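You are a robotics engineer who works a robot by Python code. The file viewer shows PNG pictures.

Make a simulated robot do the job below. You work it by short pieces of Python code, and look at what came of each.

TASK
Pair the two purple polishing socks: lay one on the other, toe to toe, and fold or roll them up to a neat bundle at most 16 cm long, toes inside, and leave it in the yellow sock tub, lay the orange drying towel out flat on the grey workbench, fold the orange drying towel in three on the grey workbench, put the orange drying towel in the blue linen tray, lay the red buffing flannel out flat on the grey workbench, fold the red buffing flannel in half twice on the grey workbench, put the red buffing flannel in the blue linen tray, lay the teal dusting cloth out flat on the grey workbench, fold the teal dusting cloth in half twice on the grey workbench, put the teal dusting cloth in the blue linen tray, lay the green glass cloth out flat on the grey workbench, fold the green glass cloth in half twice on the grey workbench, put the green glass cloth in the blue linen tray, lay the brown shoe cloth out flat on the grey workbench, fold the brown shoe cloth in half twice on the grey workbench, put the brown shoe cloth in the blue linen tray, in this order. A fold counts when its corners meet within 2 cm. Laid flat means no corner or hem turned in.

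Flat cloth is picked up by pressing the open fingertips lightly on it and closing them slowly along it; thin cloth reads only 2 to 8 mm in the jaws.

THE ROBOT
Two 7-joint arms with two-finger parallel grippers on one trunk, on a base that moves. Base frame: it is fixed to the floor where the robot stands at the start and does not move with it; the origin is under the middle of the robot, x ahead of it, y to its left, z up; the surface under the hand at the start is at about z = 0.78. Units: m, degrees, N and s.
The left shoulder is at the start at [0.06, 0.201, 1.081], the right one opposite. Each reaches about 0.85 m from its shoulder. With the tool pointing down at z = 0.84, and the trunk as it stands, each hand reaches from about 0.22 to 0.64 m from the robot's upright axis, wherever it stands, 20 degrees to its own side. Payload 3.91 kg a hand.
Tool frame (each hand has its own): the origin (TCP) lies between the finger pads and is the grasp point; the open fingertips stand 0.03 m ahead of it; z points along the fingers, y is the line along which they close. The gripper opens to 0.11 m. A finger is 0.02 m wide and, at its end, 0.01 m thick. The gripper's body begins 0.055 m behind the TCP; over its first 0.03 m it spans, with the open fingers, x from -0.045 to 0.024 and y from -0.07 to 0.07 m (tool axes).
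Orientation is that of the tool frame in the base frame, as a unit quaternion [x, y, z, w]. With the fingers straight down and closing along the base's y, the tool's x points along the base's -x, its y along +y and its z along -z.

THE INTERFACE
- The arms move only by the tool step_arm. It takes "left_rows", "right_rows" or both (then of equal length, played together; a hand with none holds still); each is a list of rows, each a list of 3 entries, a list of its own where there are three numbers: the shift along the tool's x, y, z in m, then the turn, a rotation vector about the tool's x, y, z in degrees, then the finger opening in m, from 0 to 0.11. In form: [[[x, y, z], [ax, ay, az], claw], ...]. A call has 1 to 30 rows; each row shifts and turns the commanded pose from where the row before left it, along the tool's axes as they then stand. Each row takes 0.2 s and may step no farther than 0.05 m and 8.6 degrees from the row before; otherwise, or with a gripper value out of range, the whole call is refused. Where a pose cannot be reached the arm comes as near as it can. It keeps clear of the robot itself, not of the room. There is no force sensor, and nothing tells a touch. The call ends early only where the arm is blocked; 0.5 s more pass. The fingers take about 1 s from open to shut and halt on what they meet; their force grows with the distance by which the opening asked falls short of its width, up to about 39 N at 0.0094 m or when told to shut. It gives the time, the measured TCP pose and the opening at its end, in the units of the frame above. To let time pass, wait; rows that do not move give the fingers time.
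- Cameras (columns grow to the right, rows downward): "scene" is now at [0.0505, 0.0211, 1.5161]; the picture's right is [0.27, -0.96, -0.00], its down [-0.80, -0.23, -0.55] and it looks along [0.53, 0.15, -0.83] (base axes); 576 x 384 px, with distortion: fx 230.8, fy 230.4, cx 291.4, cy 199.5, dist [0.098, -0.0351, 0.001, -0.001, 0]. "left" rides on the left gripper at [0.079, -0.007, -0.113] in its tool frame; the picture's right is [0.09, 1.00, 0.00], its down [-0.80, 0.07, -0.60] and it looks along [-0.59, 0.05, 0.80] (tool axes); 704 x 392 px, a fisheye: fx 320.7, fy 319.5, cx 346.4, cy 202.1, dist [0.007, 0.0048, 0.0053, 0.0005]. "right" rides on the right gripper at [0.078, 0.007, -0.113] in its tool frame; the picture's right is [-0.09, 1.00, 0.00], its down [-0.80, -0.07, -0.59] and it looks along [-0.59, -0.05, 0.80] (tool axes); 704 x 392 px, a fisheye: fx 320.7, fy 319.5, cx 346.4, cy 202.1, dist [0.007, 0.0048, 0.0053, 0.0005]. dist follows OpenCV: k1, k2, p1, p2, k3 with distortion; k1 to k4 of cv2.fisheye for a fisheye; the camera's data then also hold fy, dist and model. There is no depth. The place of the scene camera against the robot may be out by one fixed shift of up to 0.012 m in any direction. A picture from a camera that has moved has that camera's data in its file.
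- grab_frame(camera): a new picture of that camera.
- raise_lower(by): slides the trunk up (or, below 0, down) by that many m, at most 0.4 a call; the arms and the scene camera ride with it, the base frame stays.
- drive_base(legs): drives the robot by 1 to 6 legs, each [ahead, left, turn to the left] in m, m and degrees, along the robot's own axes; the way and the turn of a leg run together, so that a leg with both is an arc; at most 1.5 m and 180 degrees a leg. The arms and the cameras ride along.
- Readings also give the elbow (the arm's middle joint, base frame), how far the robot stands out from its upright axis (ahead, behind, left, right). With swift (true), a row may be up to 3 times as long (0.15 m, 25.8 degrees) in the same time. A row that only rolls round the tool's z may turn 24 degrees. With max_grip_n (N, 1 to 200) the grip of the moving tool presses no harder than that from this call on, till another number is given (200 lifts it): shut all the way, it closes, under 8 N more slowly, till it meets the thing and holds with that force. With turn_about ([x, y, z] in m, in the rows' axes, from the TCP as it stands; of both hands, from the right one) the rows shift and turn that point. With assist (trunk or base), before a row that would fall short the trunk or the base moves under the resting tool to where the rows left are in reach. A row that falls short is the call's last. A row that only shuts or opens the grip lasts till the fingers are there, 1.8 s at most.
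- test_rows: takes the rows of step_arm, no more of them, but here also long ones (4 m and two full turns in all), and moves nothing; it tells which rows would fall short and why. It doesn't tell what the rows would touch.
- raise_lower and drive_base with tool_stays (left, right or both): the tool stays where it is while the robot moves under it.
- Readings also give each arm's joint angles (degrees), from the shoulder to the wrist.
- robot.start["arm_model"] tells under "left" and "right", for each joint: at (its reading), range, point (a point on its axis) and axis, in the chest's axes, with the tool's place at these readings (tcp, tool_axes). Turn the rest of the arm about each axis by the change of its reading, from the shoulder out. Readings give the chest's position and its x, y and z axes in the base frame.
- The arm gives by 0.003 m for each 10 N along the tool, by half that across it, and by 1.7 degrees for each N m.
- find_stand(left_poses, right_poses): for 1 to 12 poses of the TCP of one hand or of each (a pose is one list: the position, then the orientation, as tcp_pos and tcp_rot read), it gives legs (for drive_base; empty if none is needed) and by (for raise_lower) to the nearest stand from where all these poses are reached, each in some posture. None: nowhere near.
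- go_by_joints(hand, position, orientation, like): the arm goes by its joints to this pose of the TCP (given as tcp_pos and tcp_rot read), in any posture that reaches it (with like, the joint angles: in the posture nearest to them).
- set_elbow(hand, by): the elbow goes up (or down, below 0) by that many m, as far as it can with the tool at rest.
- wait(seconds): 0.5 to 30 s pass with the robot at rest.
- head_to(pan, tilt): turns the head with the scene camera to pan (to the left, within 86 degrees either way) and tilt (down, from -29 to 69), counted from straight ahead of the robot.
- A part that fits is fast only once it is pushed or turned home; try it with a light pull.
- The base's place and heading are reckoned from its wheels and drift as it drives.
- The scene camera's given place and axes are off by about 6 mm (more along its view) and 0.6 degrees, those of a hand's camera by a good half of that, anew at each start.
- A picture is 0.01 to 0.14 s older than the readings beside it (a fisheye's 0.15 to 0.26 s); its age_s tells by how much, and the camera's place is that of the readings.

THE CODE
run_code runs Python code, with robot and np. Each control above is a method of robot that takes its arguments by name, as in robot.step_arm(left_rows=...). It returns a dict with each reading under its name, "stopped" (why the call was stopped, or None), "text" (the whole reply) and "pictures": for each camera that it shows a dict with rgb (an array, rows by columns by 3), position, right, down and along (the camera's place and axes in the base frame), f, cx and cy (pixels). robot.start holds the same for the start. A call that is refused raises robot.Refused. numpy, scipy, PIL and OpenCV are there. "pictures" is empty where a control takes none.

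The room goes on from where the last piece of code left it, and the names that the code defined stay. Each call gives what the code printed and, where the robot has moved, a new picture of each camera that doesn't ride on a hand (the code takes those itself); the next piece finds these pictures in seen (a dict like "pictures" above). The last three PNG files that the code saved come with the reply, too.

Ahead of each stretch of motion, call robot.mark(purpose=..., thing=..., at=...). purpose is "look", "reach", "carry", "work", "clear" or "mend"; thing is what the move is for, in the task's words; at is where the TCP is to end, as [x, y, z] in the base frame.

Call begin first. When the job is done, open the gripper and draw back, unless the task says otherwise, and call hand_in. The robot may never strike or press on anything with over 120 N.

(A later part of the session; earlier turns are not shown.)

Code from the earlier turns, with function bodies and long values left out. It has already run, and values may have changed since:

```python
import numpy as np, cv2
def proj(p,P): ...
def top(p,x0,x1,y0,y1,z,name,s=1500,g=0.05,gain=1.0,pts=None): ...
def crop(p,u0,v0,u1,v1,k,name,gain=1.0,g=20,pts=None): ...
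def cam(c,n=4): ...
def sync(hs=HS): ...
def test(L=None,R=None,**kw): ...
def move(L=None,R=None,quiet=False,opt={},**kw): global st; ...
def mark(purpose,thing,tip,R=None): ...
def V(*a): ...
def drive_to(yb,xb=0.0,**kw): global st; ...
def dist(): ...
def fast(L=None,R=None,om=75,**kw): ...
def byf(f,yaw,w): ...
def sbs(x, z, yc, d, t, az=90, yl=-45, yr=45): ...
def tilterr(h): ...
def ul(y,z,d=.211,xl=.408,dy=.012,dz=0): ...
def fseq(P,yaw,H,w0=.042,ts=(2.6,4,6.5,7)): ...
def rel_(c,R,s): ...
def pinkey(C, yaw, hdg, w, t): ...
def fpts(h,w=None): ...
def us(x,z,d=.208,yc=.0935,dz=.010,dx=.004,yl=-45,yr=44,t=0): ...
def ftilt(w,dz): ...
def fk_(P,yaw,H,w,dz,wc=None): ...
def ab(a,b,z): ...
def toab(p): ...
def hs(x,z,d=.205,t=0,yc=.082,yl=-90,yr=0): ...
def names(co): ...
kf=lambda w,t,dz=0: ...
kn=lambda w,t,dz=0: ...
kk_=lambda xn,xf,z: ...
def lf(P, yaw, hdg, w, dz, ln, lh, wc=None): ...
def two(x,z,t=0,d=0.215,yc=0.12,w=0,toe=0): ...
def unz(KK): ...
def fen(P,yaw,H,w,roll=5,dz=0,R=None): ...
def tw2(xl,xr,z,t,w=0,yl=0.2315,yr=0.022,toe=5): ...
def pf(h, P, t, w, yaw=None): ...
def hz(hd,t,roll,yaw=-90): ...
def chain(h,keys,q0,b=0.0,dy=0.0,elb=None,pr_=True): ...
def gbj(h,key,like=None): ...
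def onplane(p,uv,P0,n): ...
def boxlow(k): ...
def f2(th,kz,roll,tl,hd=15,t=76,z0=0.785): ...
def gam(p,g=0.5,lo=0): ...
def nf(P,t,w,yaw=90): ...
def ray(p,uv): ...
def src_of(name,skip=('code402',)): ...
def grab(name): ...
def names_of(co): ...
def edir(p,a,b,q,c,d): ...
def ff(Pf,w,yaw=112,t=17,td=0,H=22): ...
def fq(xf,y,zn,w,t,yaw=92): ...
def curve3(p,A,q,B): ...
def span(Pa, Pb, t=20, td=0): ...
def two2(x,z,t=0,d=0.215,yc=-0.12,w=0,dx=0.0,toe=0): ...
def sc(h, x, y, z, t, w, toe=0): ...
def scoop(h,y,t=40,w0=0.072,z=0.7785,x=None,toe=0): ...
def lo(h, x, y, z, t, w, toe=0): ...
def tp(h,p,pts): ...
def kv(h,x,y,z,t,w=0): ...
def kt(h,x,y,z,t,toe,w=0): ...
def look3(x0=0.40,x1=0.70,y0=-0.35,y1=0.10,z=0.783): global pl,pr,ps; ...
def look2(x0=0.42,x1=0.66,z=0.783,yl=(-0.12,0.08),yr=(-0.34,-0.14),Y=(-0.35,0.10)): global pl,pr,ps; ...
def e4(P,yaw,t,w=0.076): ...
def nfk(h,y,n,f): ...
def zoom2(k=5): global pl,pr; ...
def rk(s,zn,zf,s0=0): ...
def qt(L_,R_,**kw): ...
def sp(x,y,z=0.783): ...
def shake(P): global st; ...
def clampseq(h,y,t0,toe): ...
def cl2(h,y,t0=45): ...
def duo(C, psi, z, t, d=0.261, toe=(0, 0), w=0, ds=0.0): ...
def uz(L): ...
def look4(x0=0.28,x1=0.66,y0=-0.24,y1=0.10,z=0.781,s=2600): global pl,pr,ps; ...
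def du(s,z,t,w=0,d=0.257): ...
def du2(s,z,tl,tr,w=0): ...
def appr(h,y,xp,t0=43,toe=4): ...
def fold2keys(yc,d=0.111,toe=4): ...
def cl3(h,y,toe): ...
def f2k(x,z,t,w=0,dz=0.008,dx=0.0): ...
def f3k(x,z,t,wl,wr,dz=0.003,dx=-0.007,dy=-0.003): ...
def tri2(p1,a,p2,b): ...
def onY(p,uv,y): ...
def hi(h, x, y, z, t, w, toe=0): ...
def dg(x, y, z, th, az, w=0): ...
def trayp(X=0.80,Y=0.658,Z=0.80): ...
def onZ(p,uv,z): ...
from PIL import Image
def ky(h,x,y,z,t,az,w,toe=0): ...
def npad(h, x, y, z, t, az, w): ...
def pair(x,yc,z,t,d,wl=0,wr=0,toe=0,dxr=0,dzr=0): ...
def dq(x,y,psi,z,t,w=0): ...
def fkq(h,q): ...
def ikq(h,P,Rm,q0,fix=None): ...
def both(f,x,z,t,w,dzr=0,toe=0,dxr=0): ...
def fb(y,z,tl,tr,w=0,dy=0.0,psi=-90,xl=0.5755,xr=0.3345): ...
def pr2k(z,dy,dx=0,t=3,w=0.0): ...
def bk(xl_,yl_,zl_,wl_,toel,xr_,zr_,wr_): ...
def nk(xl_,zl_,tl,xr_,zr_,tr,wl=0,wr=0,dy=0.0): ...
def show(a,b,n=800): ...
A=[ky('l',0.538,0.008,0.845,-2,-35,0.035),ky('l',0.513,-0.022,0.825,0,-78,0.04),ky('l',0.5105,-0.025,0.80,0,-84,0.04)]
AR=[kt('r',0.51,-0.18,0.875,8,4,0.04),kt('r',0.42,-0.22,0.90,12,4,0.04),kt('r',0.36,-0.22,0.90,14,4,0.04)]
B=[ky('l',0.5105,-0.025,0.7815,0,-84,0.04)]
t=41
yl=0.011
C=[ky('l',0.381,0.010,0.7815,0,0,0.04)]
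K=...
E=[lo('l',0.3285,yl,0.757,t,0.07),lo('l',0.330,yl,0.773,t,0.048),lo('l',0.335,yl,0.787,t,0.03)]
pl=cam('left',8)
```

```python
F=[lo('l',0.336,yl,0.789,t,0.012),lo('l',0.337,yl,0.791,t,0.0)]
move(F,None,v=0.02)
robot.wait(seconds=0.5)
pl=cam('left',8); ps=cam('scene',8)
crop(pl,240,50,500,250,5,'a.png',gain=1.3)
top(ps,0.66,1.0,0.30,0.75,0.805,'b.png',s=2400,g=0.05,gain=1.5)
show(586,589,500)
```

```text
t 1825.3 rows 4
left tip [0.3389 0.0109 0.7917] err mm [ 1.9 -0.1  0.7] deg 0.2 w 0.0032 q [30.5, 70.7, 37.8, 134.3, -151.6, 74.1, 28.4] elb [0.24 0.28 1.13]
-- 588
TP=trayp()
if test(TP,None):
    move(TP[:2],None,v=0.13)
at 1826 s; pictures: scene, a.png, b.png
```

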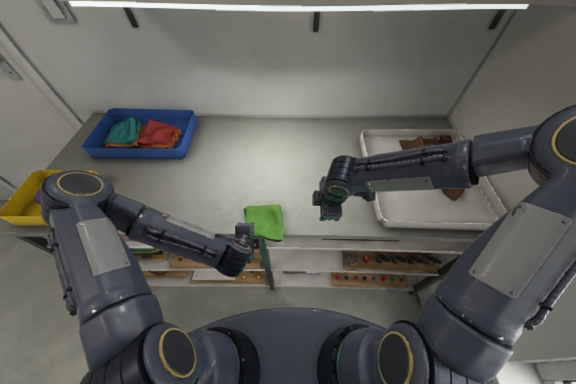

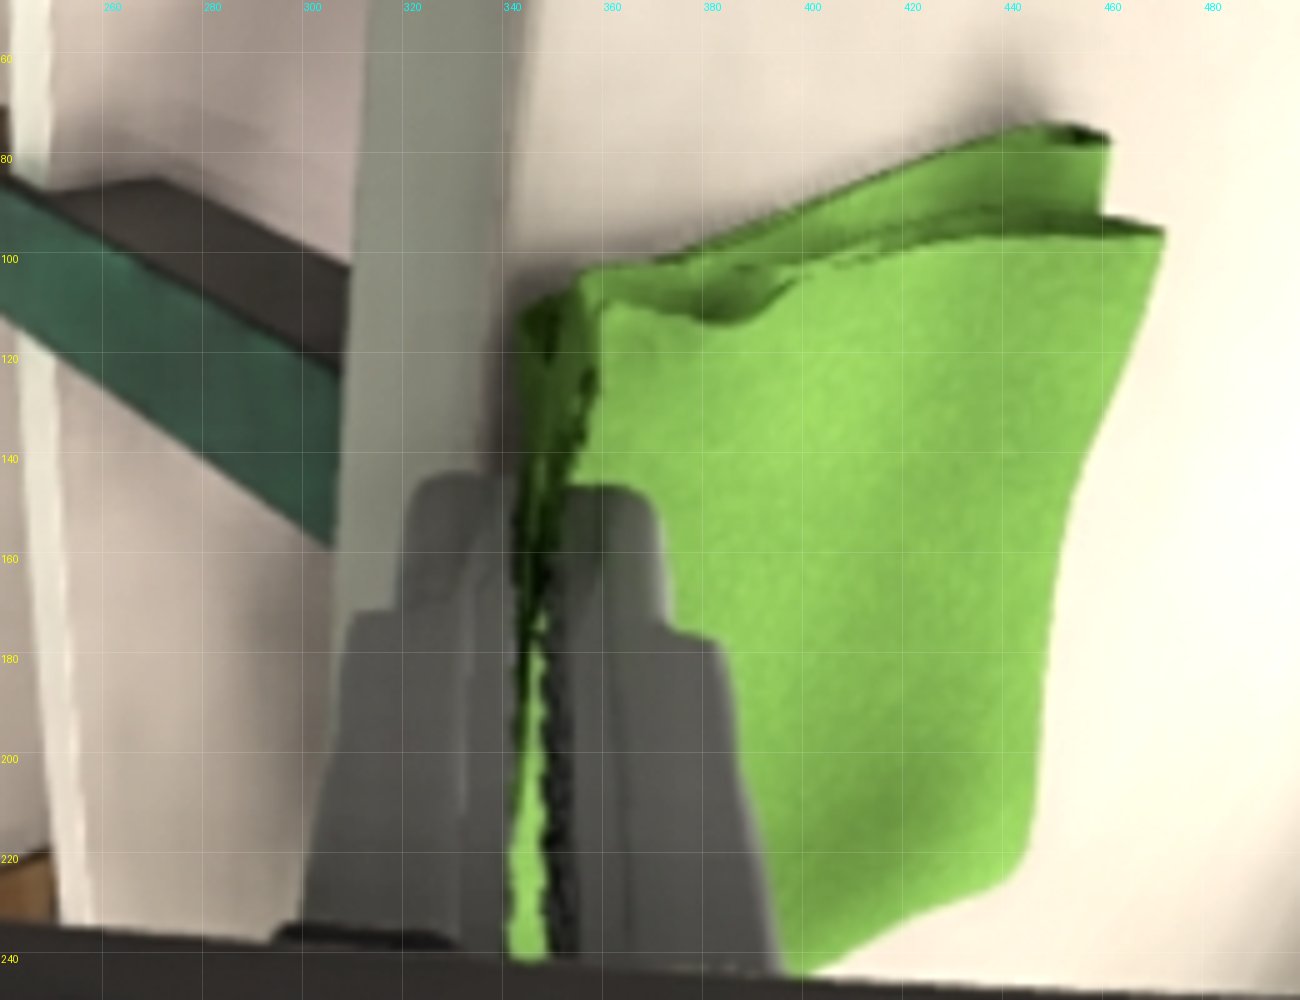

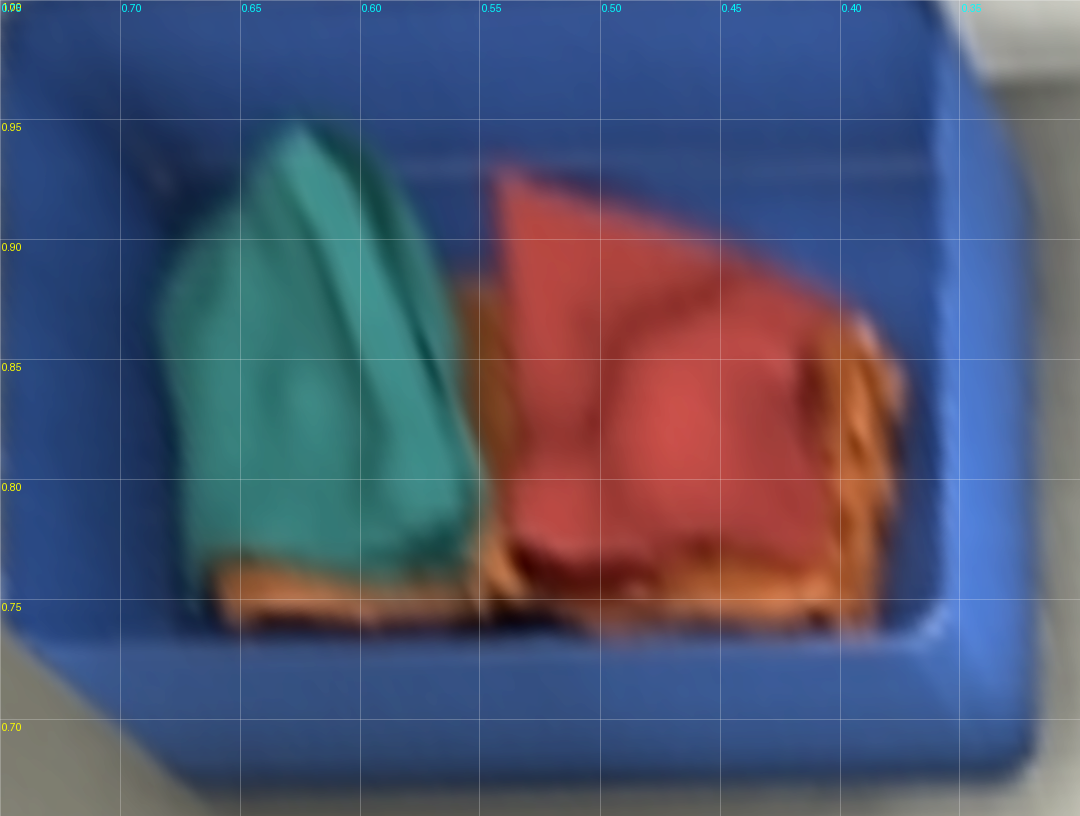

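```python
KL=[kt('l',0.348,yl,0.825,44,0,0),kt('l',0.385,0.015,0.878,46,0,0),dg(0.43,0.02,0.935,55,-20),dg(0.50,0.06,1.0,78,-45)]
KR=[kt('r',0.35,-0.23,0.905,14,3,0.04),kt('r',0.345,-0.245,0.915,14,2,0.04),kt('r',0.34,-0.265,0.93,14,0,0.04),kt('r',0.335,-0.28,0.94,14,0,0.04)]
if test(KL,None):
    mark('carry','green glass cloth',V(0.60,0.36,1.0),KL[-1][1])
    move(KL,None,v=0.11,om=28)
    drive_to(0.17,xb=0.006); sync()
    robot.wait(seconds=0.5)
    pl=cam('left',6); ps=cam('scene',8)
    crop(pl,100,0,650,280,2,'a.png',gain=1.3)
    u,v=np.ravel(proj(ps,V(0.72,0.47,0.88))); crop(ps,int(u)-75,int(v)-55,int(u)+75,int(v)+55,8,'b.png',gain=1.4)
    top(ps,0.66,1.0,0.30,0.75,0.81,'c.png',s=2400,g=0.05,gain=1.5)
```

```text
test 12 every row is in reach
t 1829.4 rows 16
left tip [0.5033 0.0606 1.0013] err mm [3.3 0.6 1.3] deg 0.2 w 0.0029 q [9.7, 45.0, 42.3, 99.9, -101.1, 73.7, -56.5] elb [0.2  0.2  1.29]
stopped None t 1831.8 base [0.0142 0.1633 0.9   ]
left tip [0.6049 0.3471 0.9998] err mm [3.3 0.6 1.3] deg 0.2 w 0.0029 q [9.7, 45.0, 42.3, 100.0, -101.2, 73.7, -56.4] elb [0.3  0.49 1.29]
right tip [0.461  0.0665 0.9004] err mm [ 0.4  1.3 -2. ] deg 0.4 w 0.0396 q [15.9, 38.9, 39.9, 116.3, -69.4, 46.2, -19.7] elb [ 0.28 -0.17  1.31]
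at 1833 s; pictures: scene, a.png, b.png, c.png
```

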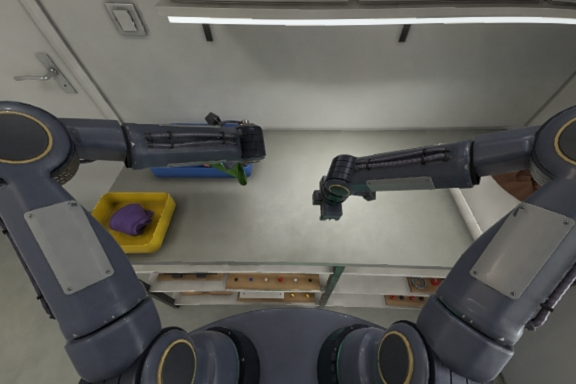

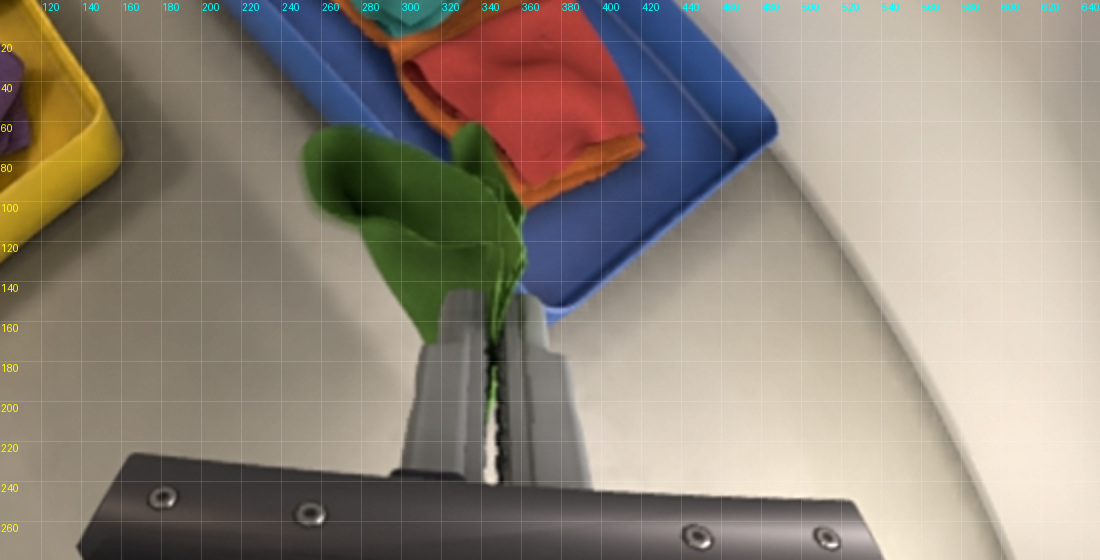

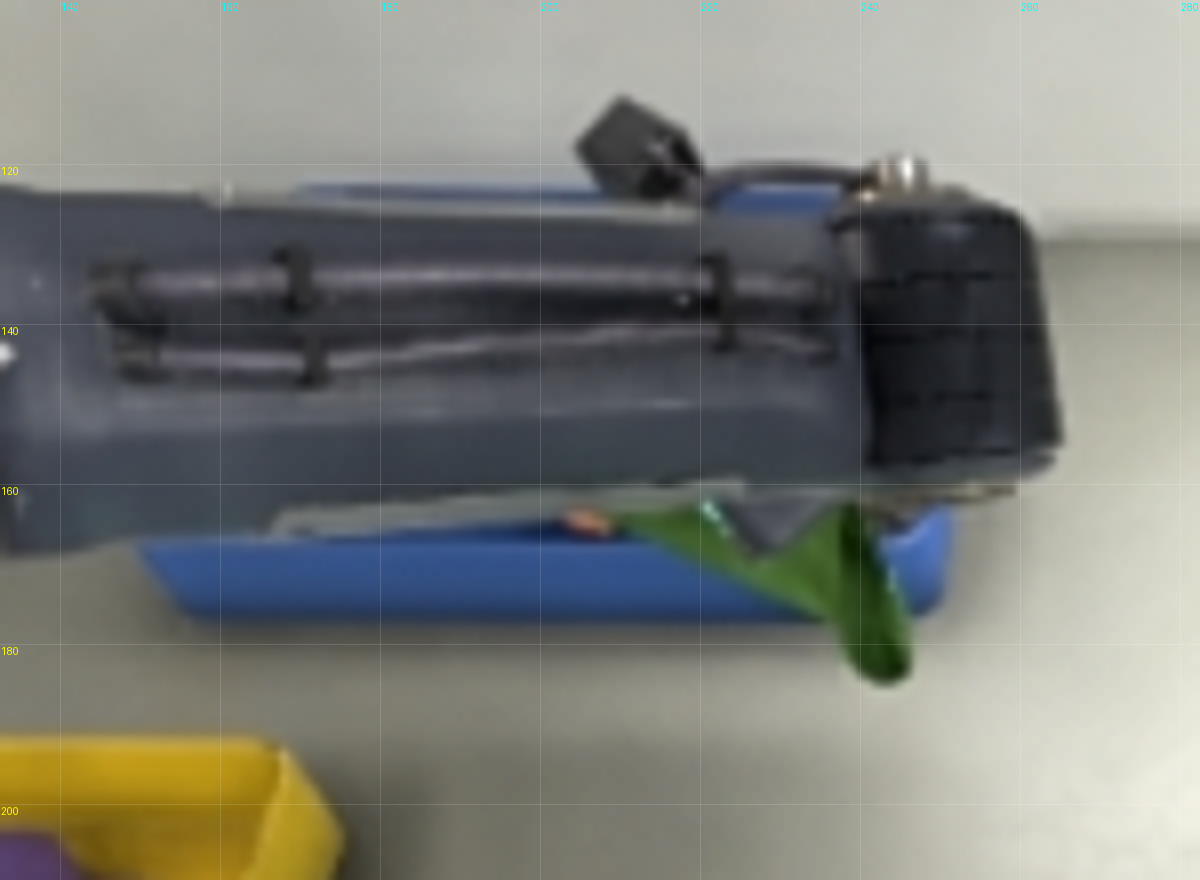

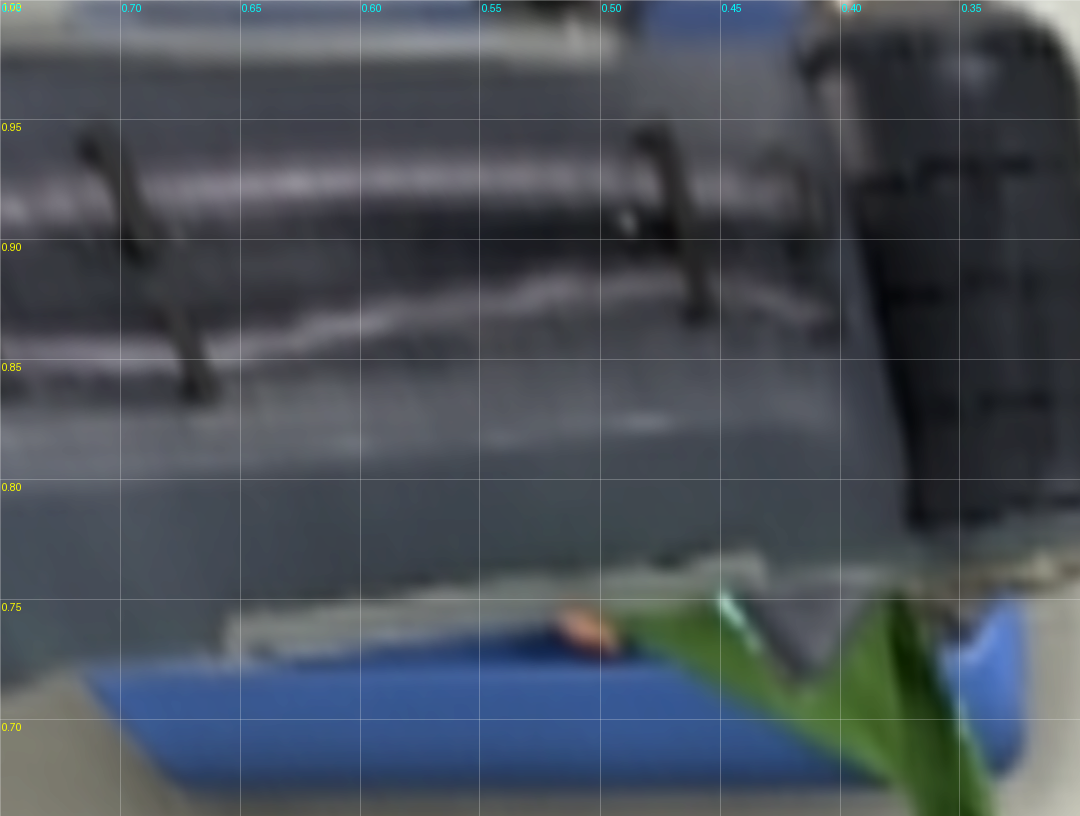

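```python
TP=[dg(0.74,0.415,1.03,72,-45),dg(0.835,0.425,1.025,62,-45)]
if test(TP,None):
    mark('carry','green glass cloth',TP[-1][0],TP[-1][1])
    move(TP,None,v=0.13)
    robot.wait(seconds=0.7)
    ps=cam('scene',8); pl=cam('left',6); pr=cam('right',6)
    u,v=np.ravel(proj(ps,V(0.83,0.47,0.90))); crop(ps,int(u)-60,int(v)-50,int(u)+55,int(v)+40,9,'a.png',gain=1.4)
    crop(pl,60,0,660,300,2,'b.png',gain=1.3)
    Image.fromarray(pr['rgb'].astype(np.uint8)).save('c.png')
```

```text
test 8 every row is in reach
t 1835.3 rows 11
left tip [0.8336 0.4239 1.0251] err mm [-1.4 -1.1  0.1] deg 0.1 w 0.0029 q [10.3, 65.3, 43.1, 45.5, -98.9, 51.0, -86.6] elb [0.37 0.47 1.19]
at 1836 s; pictures: scene, a.png, b.png, c.png
```

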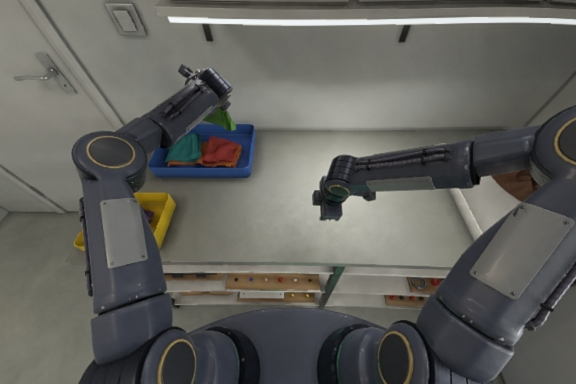

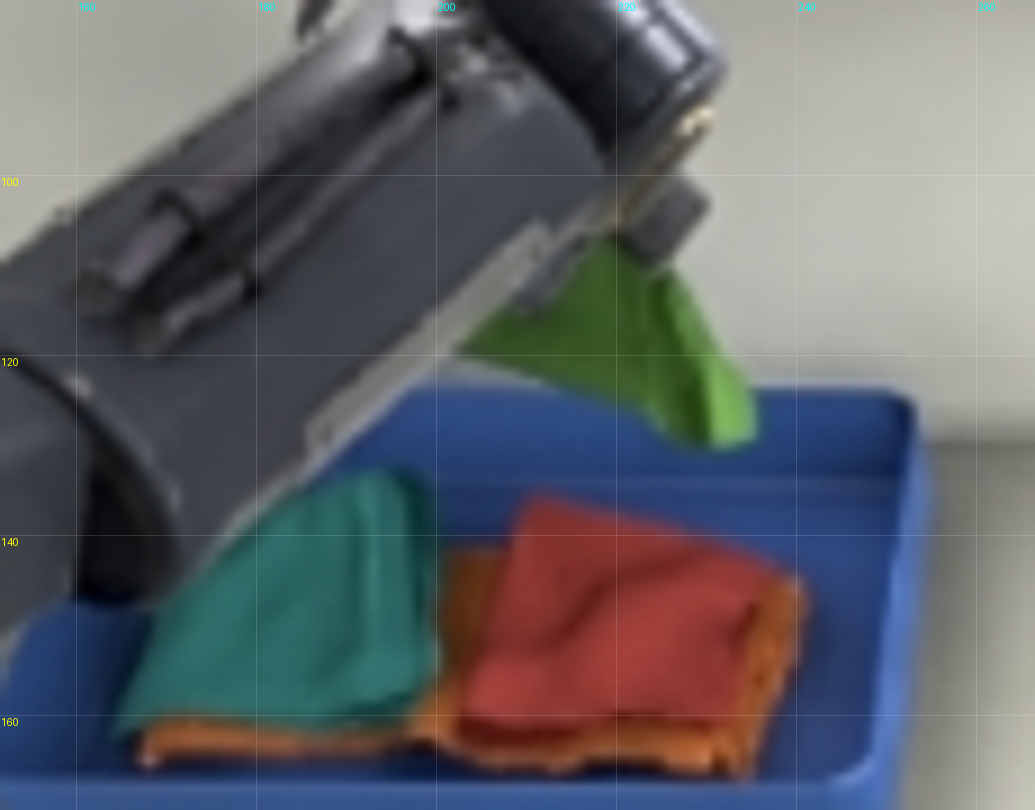

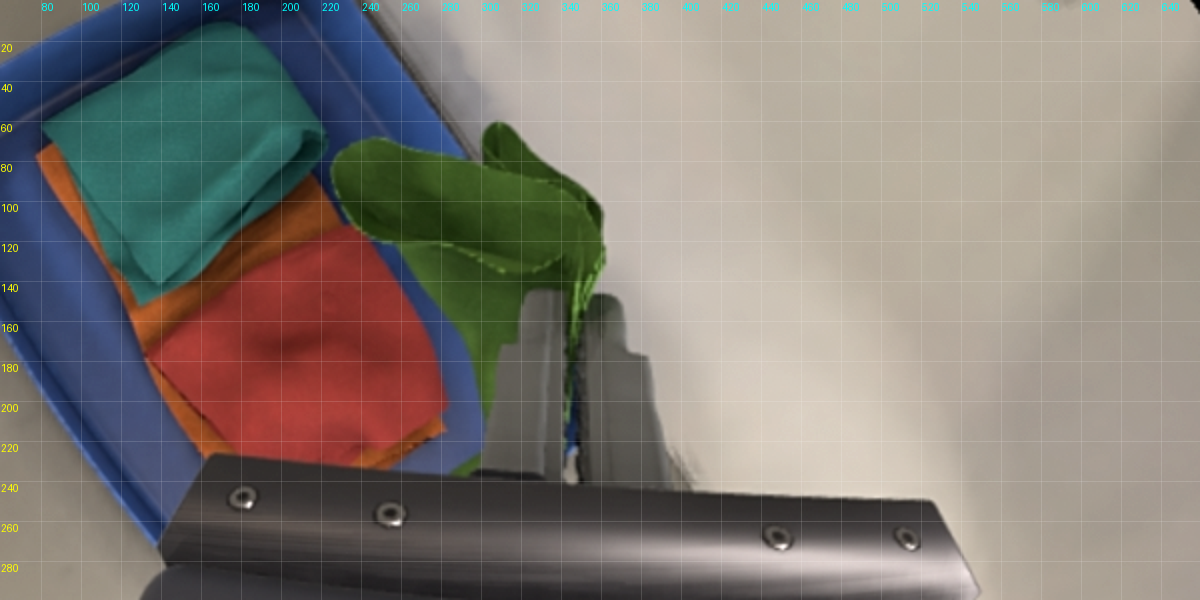

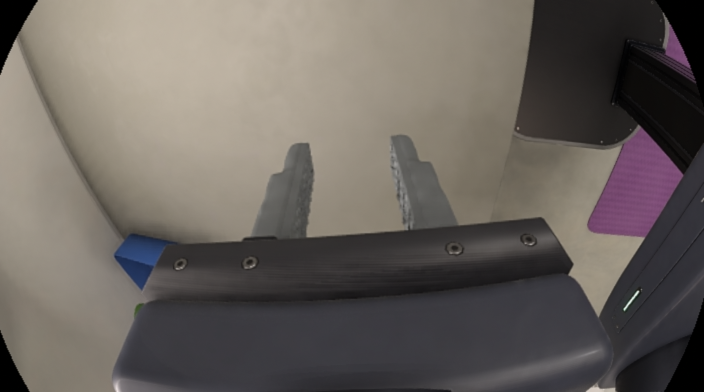

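```python
print('lower tube end',tri2(ps,(202,119.5),pl,(228,85)))
print('alt upper tube end',tri2(ps,(202,119.5),pl,(308,62)))
print('centre corner?',tri2(ps,(224,126),pl,(262,130)))
print('red far-left',tri2(ps,(210.5,135.5),pl,(230,110)))
print('red near-left',tri2(ps,(202.5,160),pl,(132,178)))
print('red far-right',tri2(ps,(237,143.5),pl,(283,200)))
print('teal corner',tri2(ps,(164,162),pl,(82,61)))
print('teal far-right',tri2(ps,(196,133.5),pl,(221,66)))
for z in (0.87,0.9,0.93): print(z,onZ(ps,(231,129),z),onZ(ps,(224,126),z),onZ(ps,(202,119.5),z))
top(pl,0.68,1.0,0.33,0.74,0.815,'a.png',s=2800,g=0.02,gain=1.5)
crop(pl,200,40,400,250,5,'b.png',gain=2.0)
```

```text
lower tube end (array([0.8424, 0.5065, 0.9444]), 0.0119)
alt upper tube end (array([0.9476, 0.5263, 0.8815]), 0.0395)
centre corner? (array([0.8781, 0.457 , 0.8833]), 0.0378)
red far-left (array([0.8722, 0.5093, 0.8451]), 0.0114)
red near-left (array([0.7486, 0.5172, 0.8259]), 0.0019)
red far-right (array([0.8722, 0.3992, 0.8067]), 0.0032)
teal corner (array([0.7696, 0.6864, 0.7903]), 0.0)
teal far-right (array([0.8932, 0.5681, 0.8387]), 0.0042)
0.87 [0.887 0.415 0.87 ] [0.906 0.447 0.87 ] [0.946 0.546 0.87 ]
0.9 [0.848 0.403 0.9  ] [0.866 0.433 0.9  ] [0.905 0.528 0.9  ]
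0.93 [0.81 0.39 0.93] [0.827 0.419 0.93 ] [0.863 0.509 0.93 ]
at 1836 s; pictures: a.png, b.png
```

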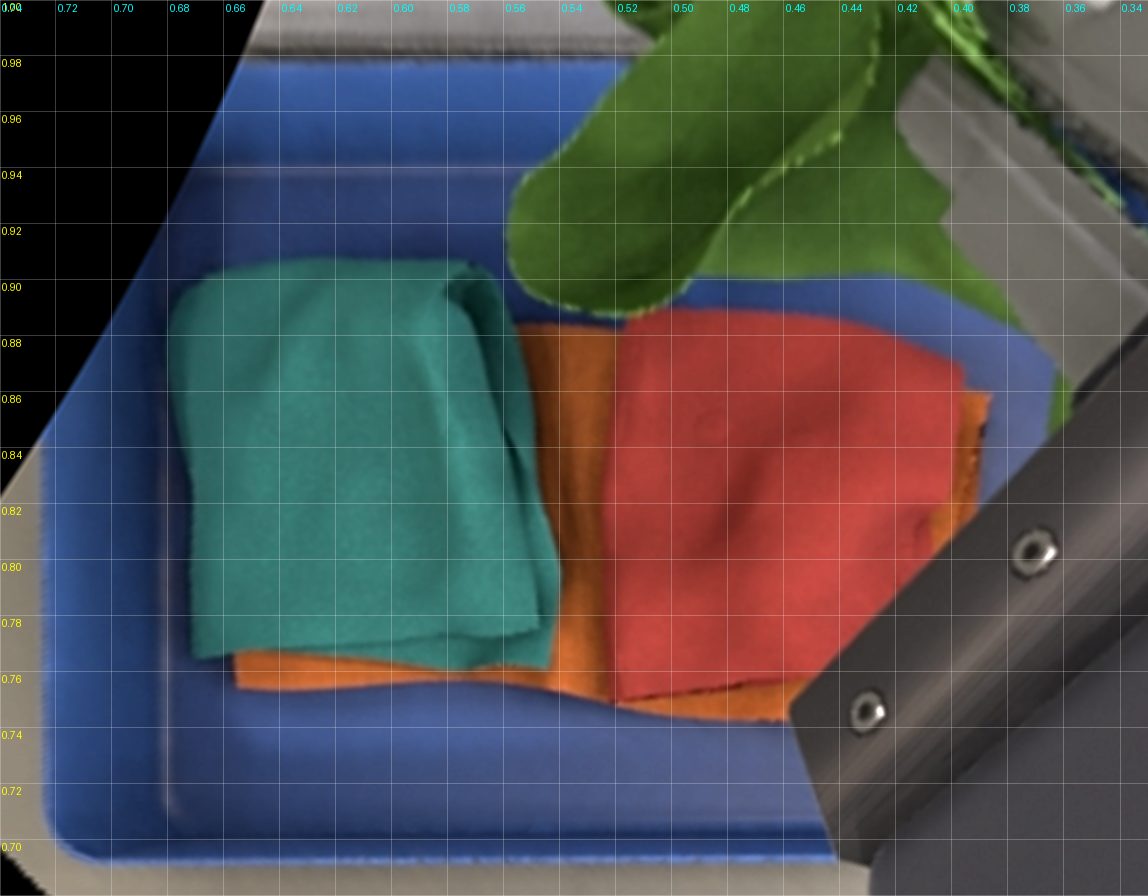

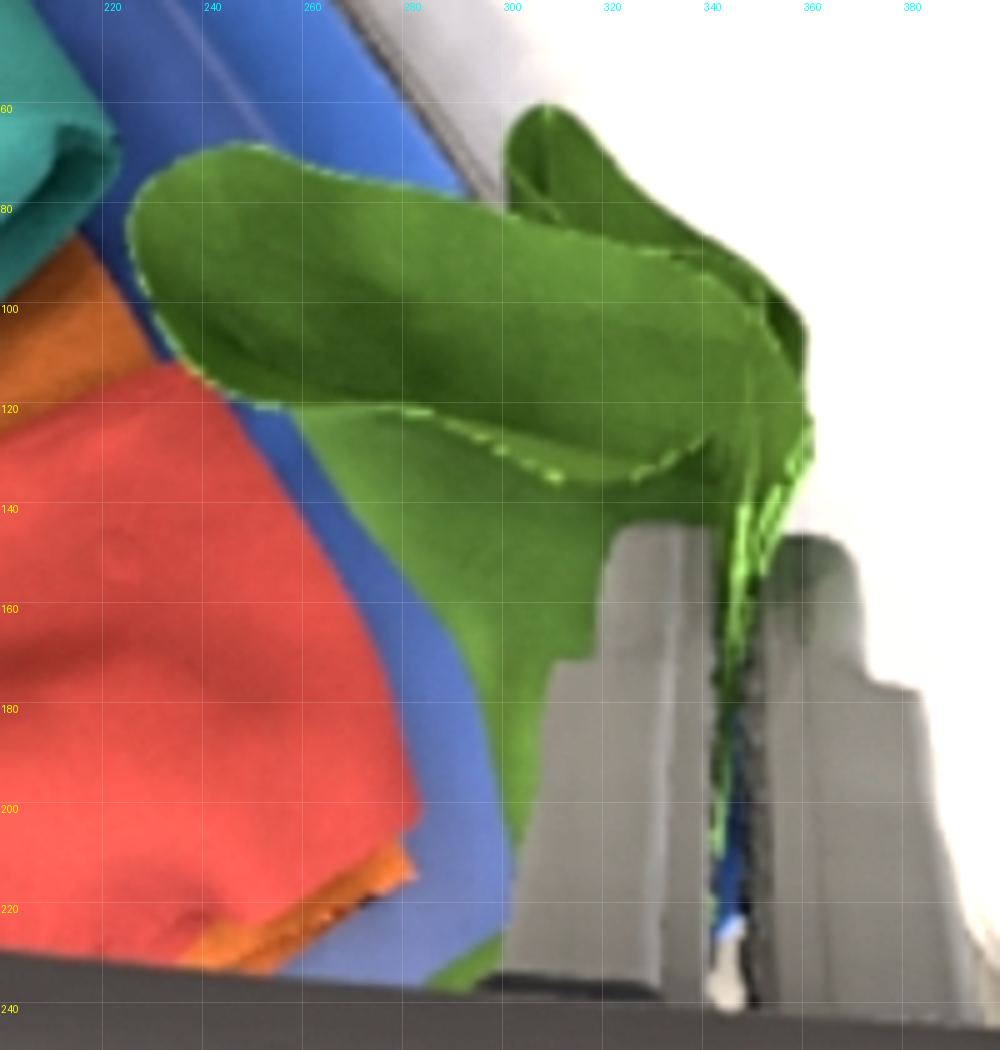

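```python
TP=[dg(0.860,0.400,0.975,60,-47),dg(0.855,0.403,0.928,58,-45),dg(0.843,0.450,0.898,55,-32),dg(0.818,0.493,0.867,55,-13),dg(0.788,0.515,0.846,58,0)]
if test(TP,None):
    mark('carry','green glass cloth',TP[-1][0],TP[-1][1])
    move(TP[:3],None,v=0.07,om=20)
    robot.wait(seconds=0.5)
    ps=cam('scene',8); pl=cam('left',6)
    u,v=np.ravel(proj(ps,V(0.83,0.47,0.85))); crop(ps,int(u)-60,int(v)-50,int(u)+55,int(v)+40,9,'a.png',gain=1.4)
    crop(pl,60,0,660,300,2,'b.png',gain=1.5)
```

```text
test 11 every row is in reach
t 1839.5 rows 14
left tip [0.8448 0.4489 0.8982] err mm [ 1.8 -1.1  0.2] deg 0.3 w 0.0029 q [15.6, 76.6, 43.7, 38.8, -96.2, 42.3, -80.3] elb [0.38 0.48 1.12]
at 1840 s; pictures: scene, a.png, b.png
```

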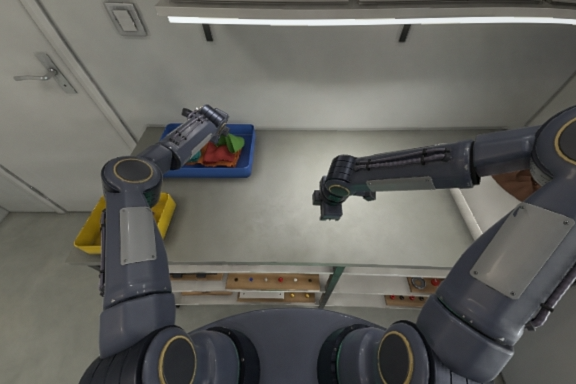

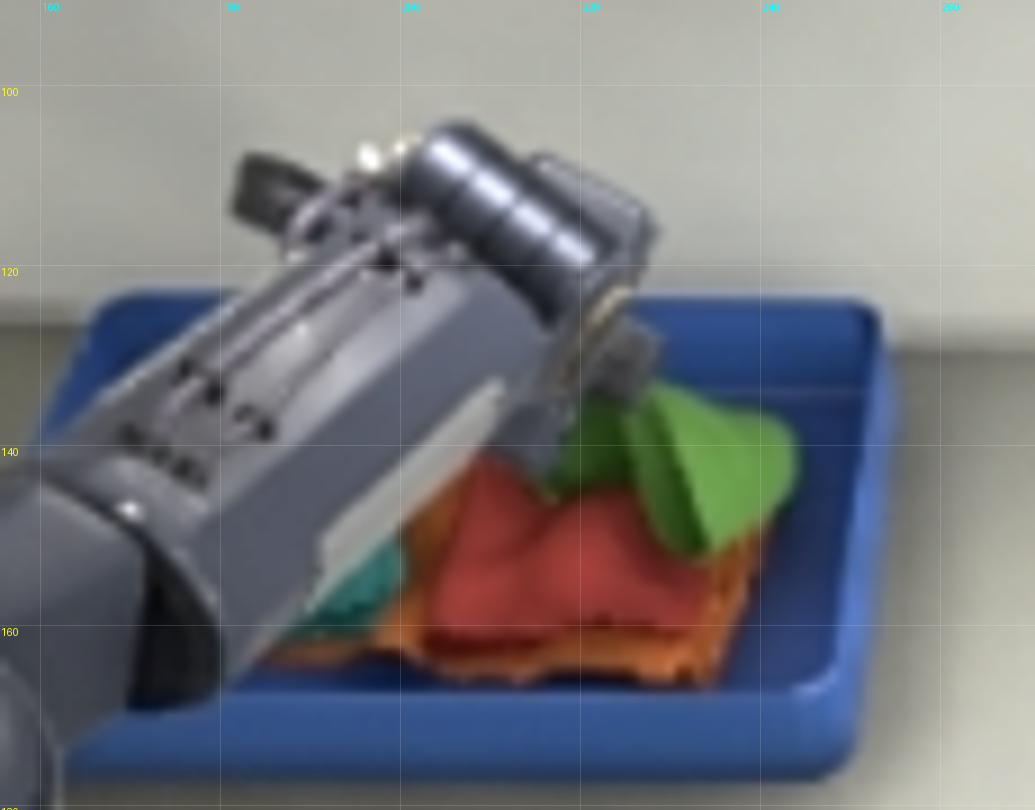

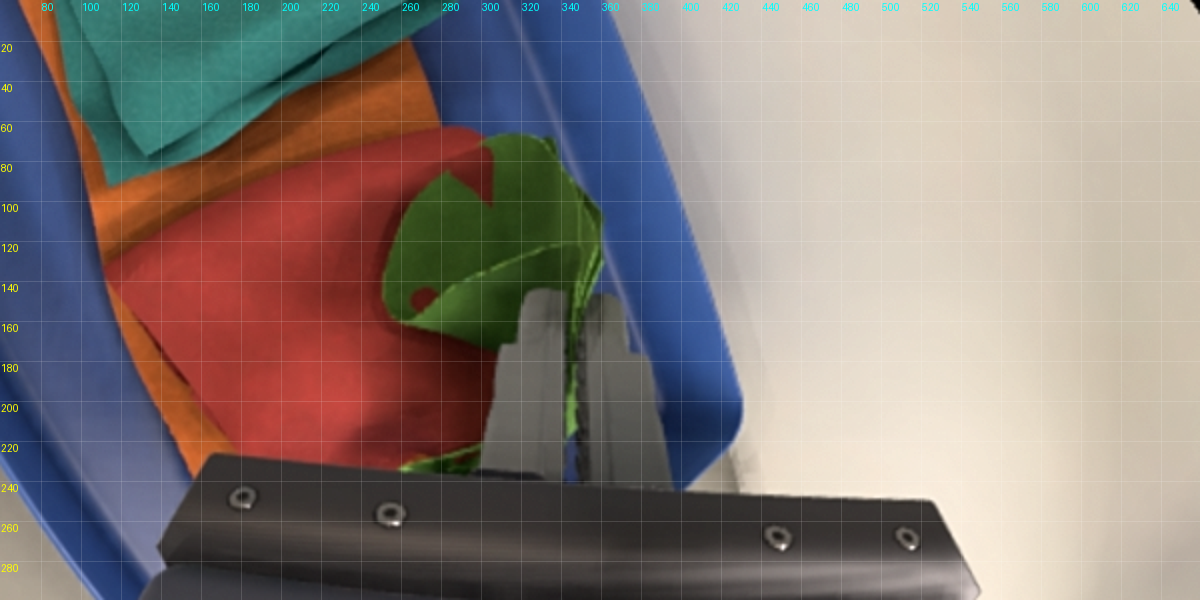

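```python
crop(pl,220,40,400,250,5,'a.png',gain=2.2)
top(pl,0.72,0.98,0.36,0.60,0.825,'b.png',s=4000,g=0.02,gain=1.8)
print(tri2(ps,(216.5,146),pl,(257,160)))
print(tri2(ps,(233,152),pl,(260,234)))
print(pl['position'])
```

```text
(array([0.8185, 0.4669, 0.8411]), 0.0087)
(array([0.8087, 0.4083, 0.8132]), 0.0026)
[0.7533 0.4976 1.0309]
at 1840 s; pictures: a.png, b.png
```

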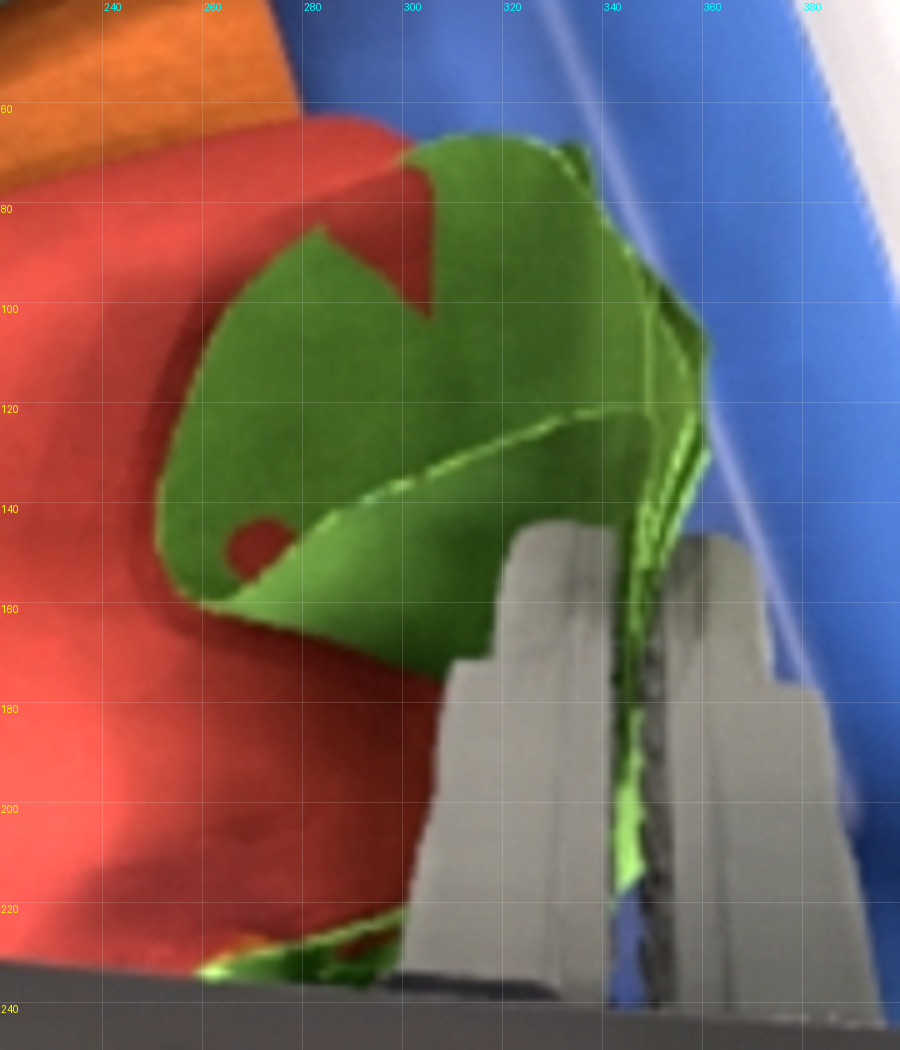

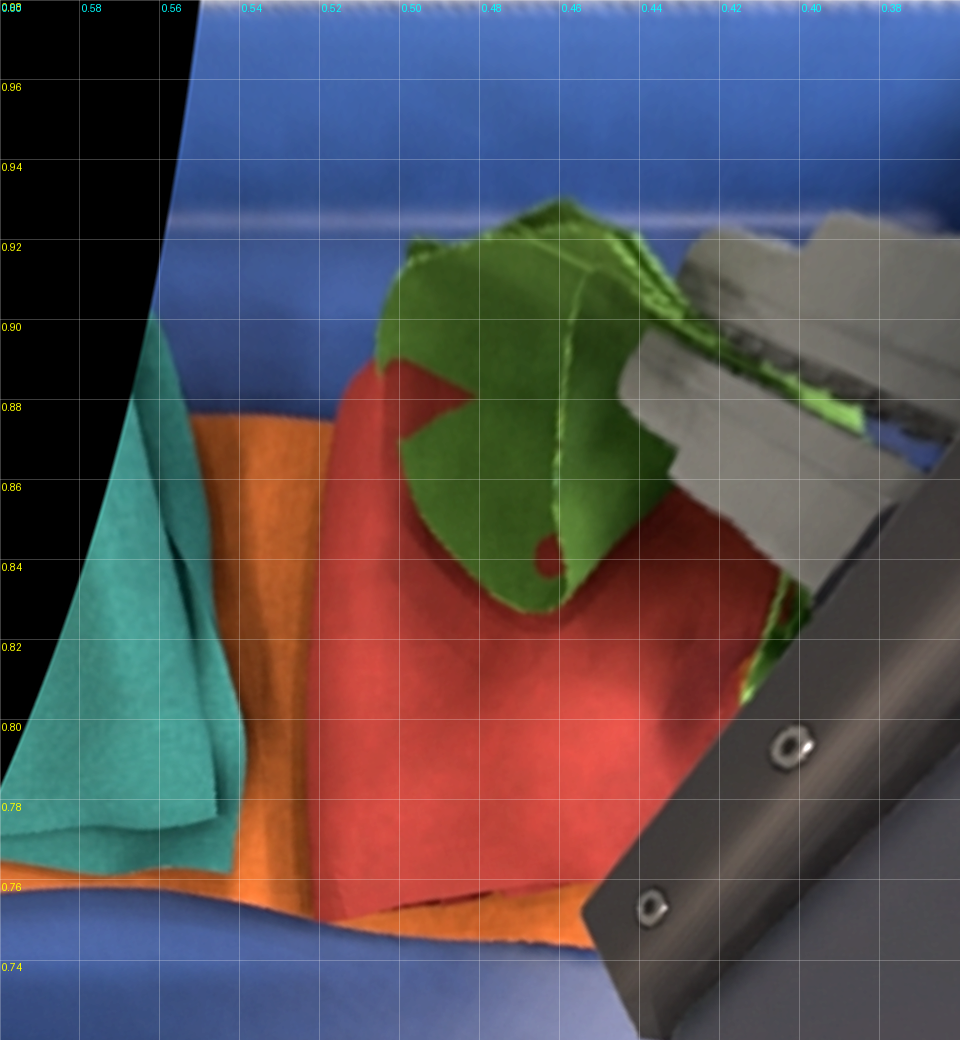

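```python
TP=[dg(0.826,0.495,0.907,55,-25),dg(0.795,0.525,0.90,52,-18),dg(0.782,0.528,0.88,52,-12)]
if test(TP,None):
    move(TP,None,v=0.06,om=20)
    robot.wait(seconds=0.5)
    ps=cam('scene',8); pl=cam('left',6)
    u,v=np.ravel(proj(ps,V(0.83,0.47,0.85))); crop(ps,int(u)-60,int(v)-50,int(u)+55,int(v)+40,9,'a.png',gain=1.4)
    crop(pl,200,30,480,250,4,'b.png',gain=2.0)
    top(pl,0.72,0.98,0.36,0.60,0.825,'c.png',s=3400,g=0.02,gain=1.8)
```

```text
test 5 every row is in reach
t 1842.7 rows 11
left tip [0.7822 0.5276 0.88  ] err mm [ 0.2 -0.4  0. ] deg 0.2 w 0.0029 q [32.3, 70.0, 51.4, 53.0, -88.3, 41.8, -76.4] elb [0.33 0.57 1.12]
at 1844 s; pictures: scene, a.png, b.png, c.png
```

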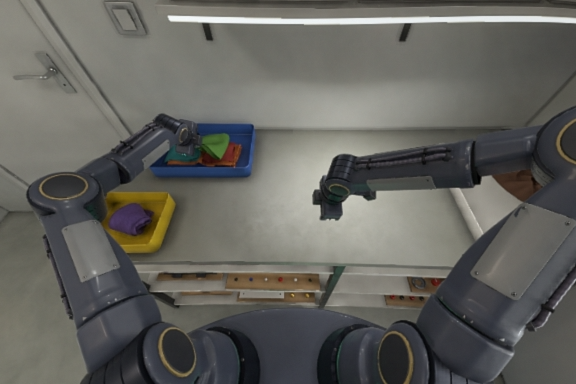

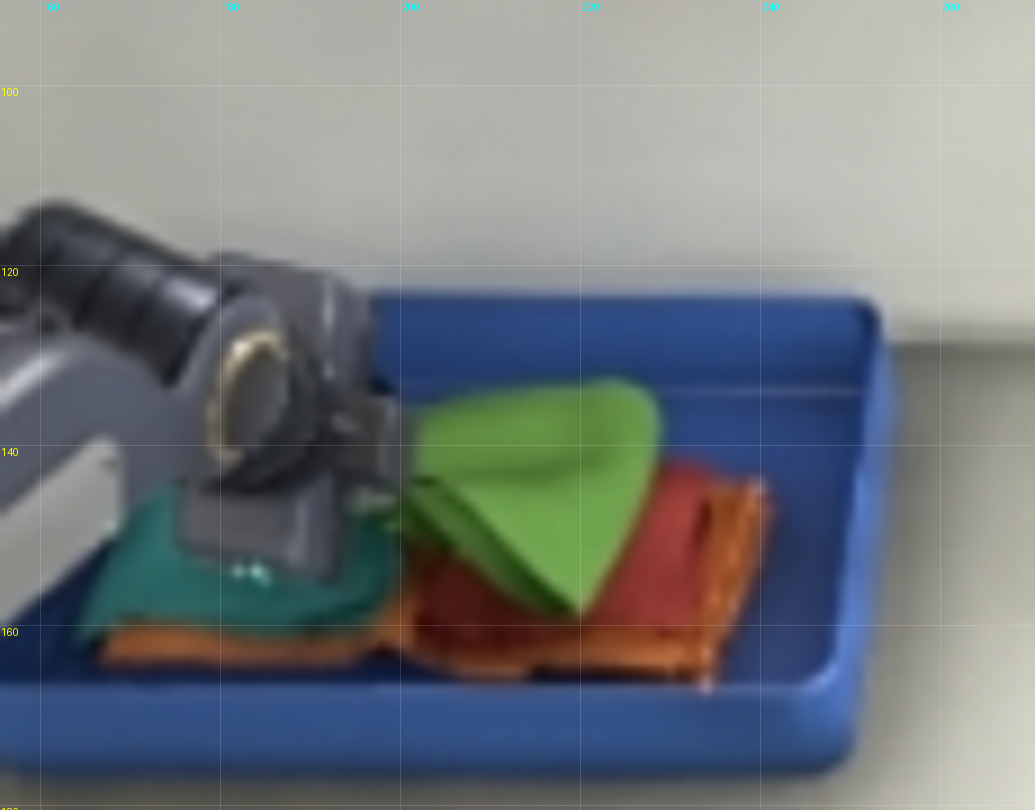

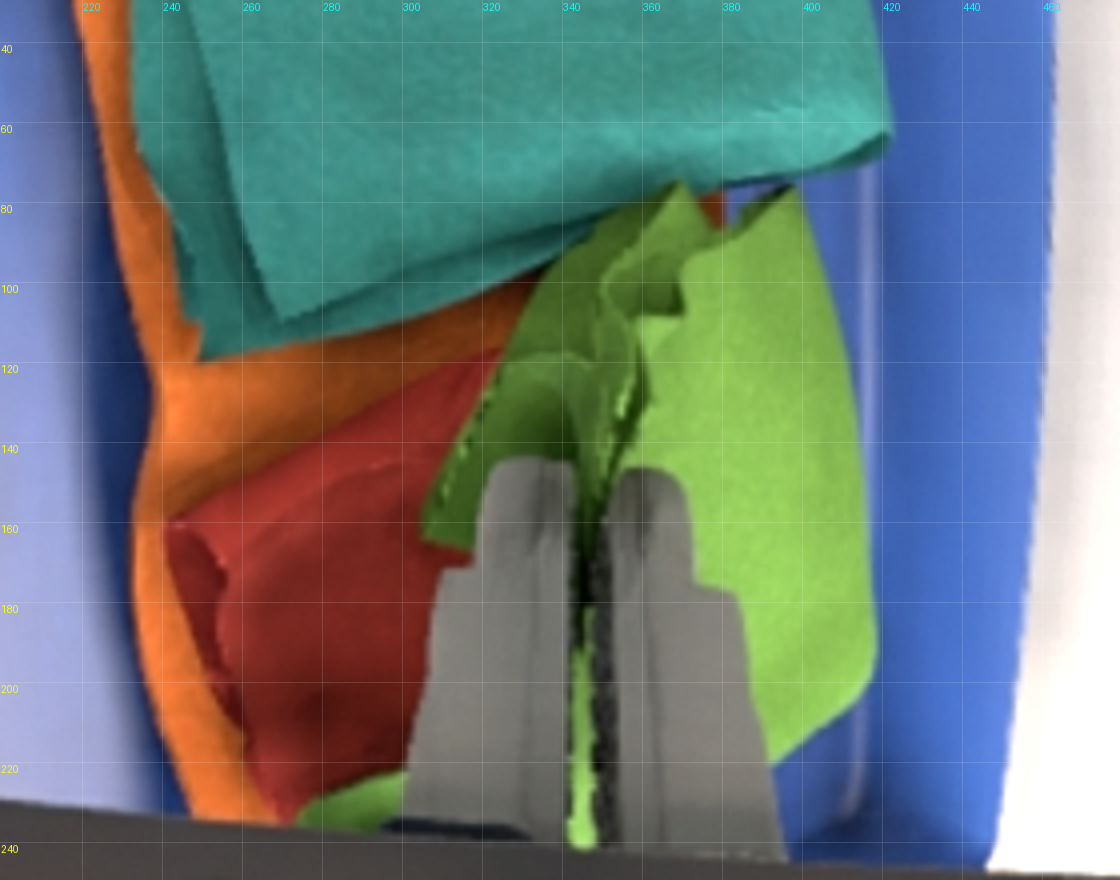

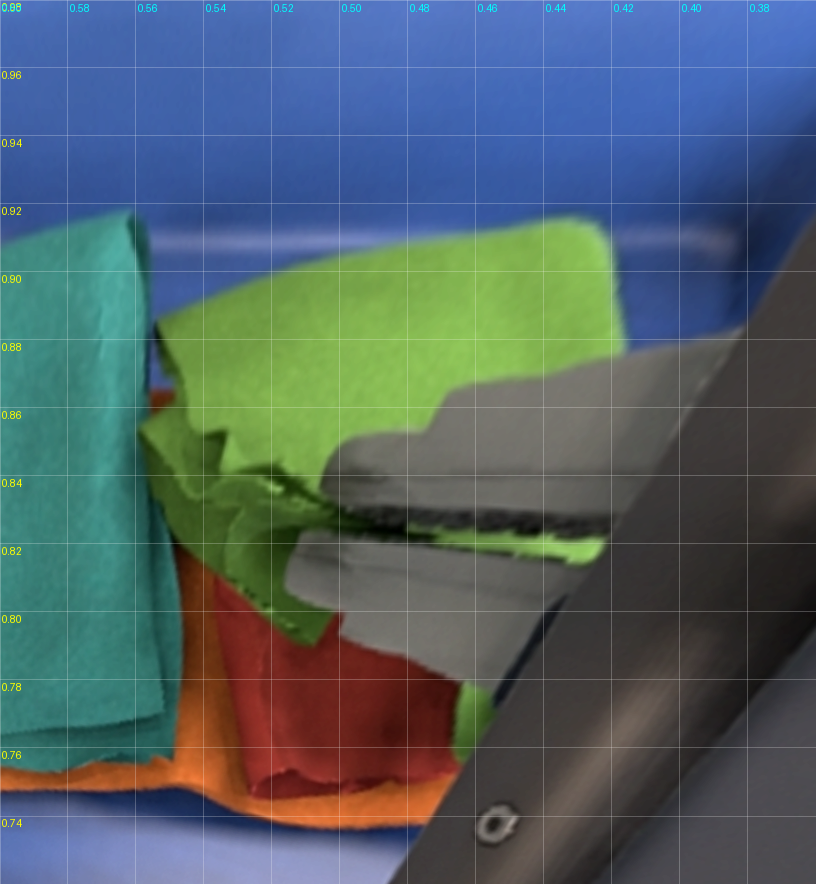

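```python
A=[dg(0.797,0.518,0.915,52,-14),dg(0.83,0.485,0.96,50,-18),dg(0.878,0.45,0.968,48,-24)]
B=[dg(0.885,0.45,0.94,48,-24),dg(0.882,0.50,0.912,45,-15),dg(0.85,0.512,0.897,46,-8),dg(0.815,0.513,0.877,50,-3),dg(0.79,0.513,0.85,56,0)]
print(qt(A+B,None))
if test(A,None):
    mark('mend','green glass cloth',A[-1][0],A[-1][1])
    move(A,None,v=0.07,om=20)
    robot.wait(seconds=0.7)
    ps=cam('scene',8); pl=cam('left',6)
    u,v=np.ravel(proj(ps,V(0.83,0.47,0.85))); crop(ps,int(u)-60,int(v)-50,int(u)+55,int(v)+40,9,'a.png',gain=1.4)
    crop(pl,100,20,440,270,4,'b.png',gain=2.0)
    top(pl,0.72,0.98,0.36,0.60,0.815,'c.png',s=3400,g=0.02,gain=1.8)
```

```text
(True, 'test 11 every row is in reach\n')
test 6 every row is in reach
t 1847.5 rows 13
left tip [0.8786 0.4509 0.9695] err mm [0.6 0.9 1.5] deg 0.3 w 0.0029 q [8.3, 79.6, 51.8, 16.4, -83.7, 45.8, -96.1] elb [0.39 0.44 1.12]
at 1848 s; pictures: scene, a.png, b.png, c.png
```

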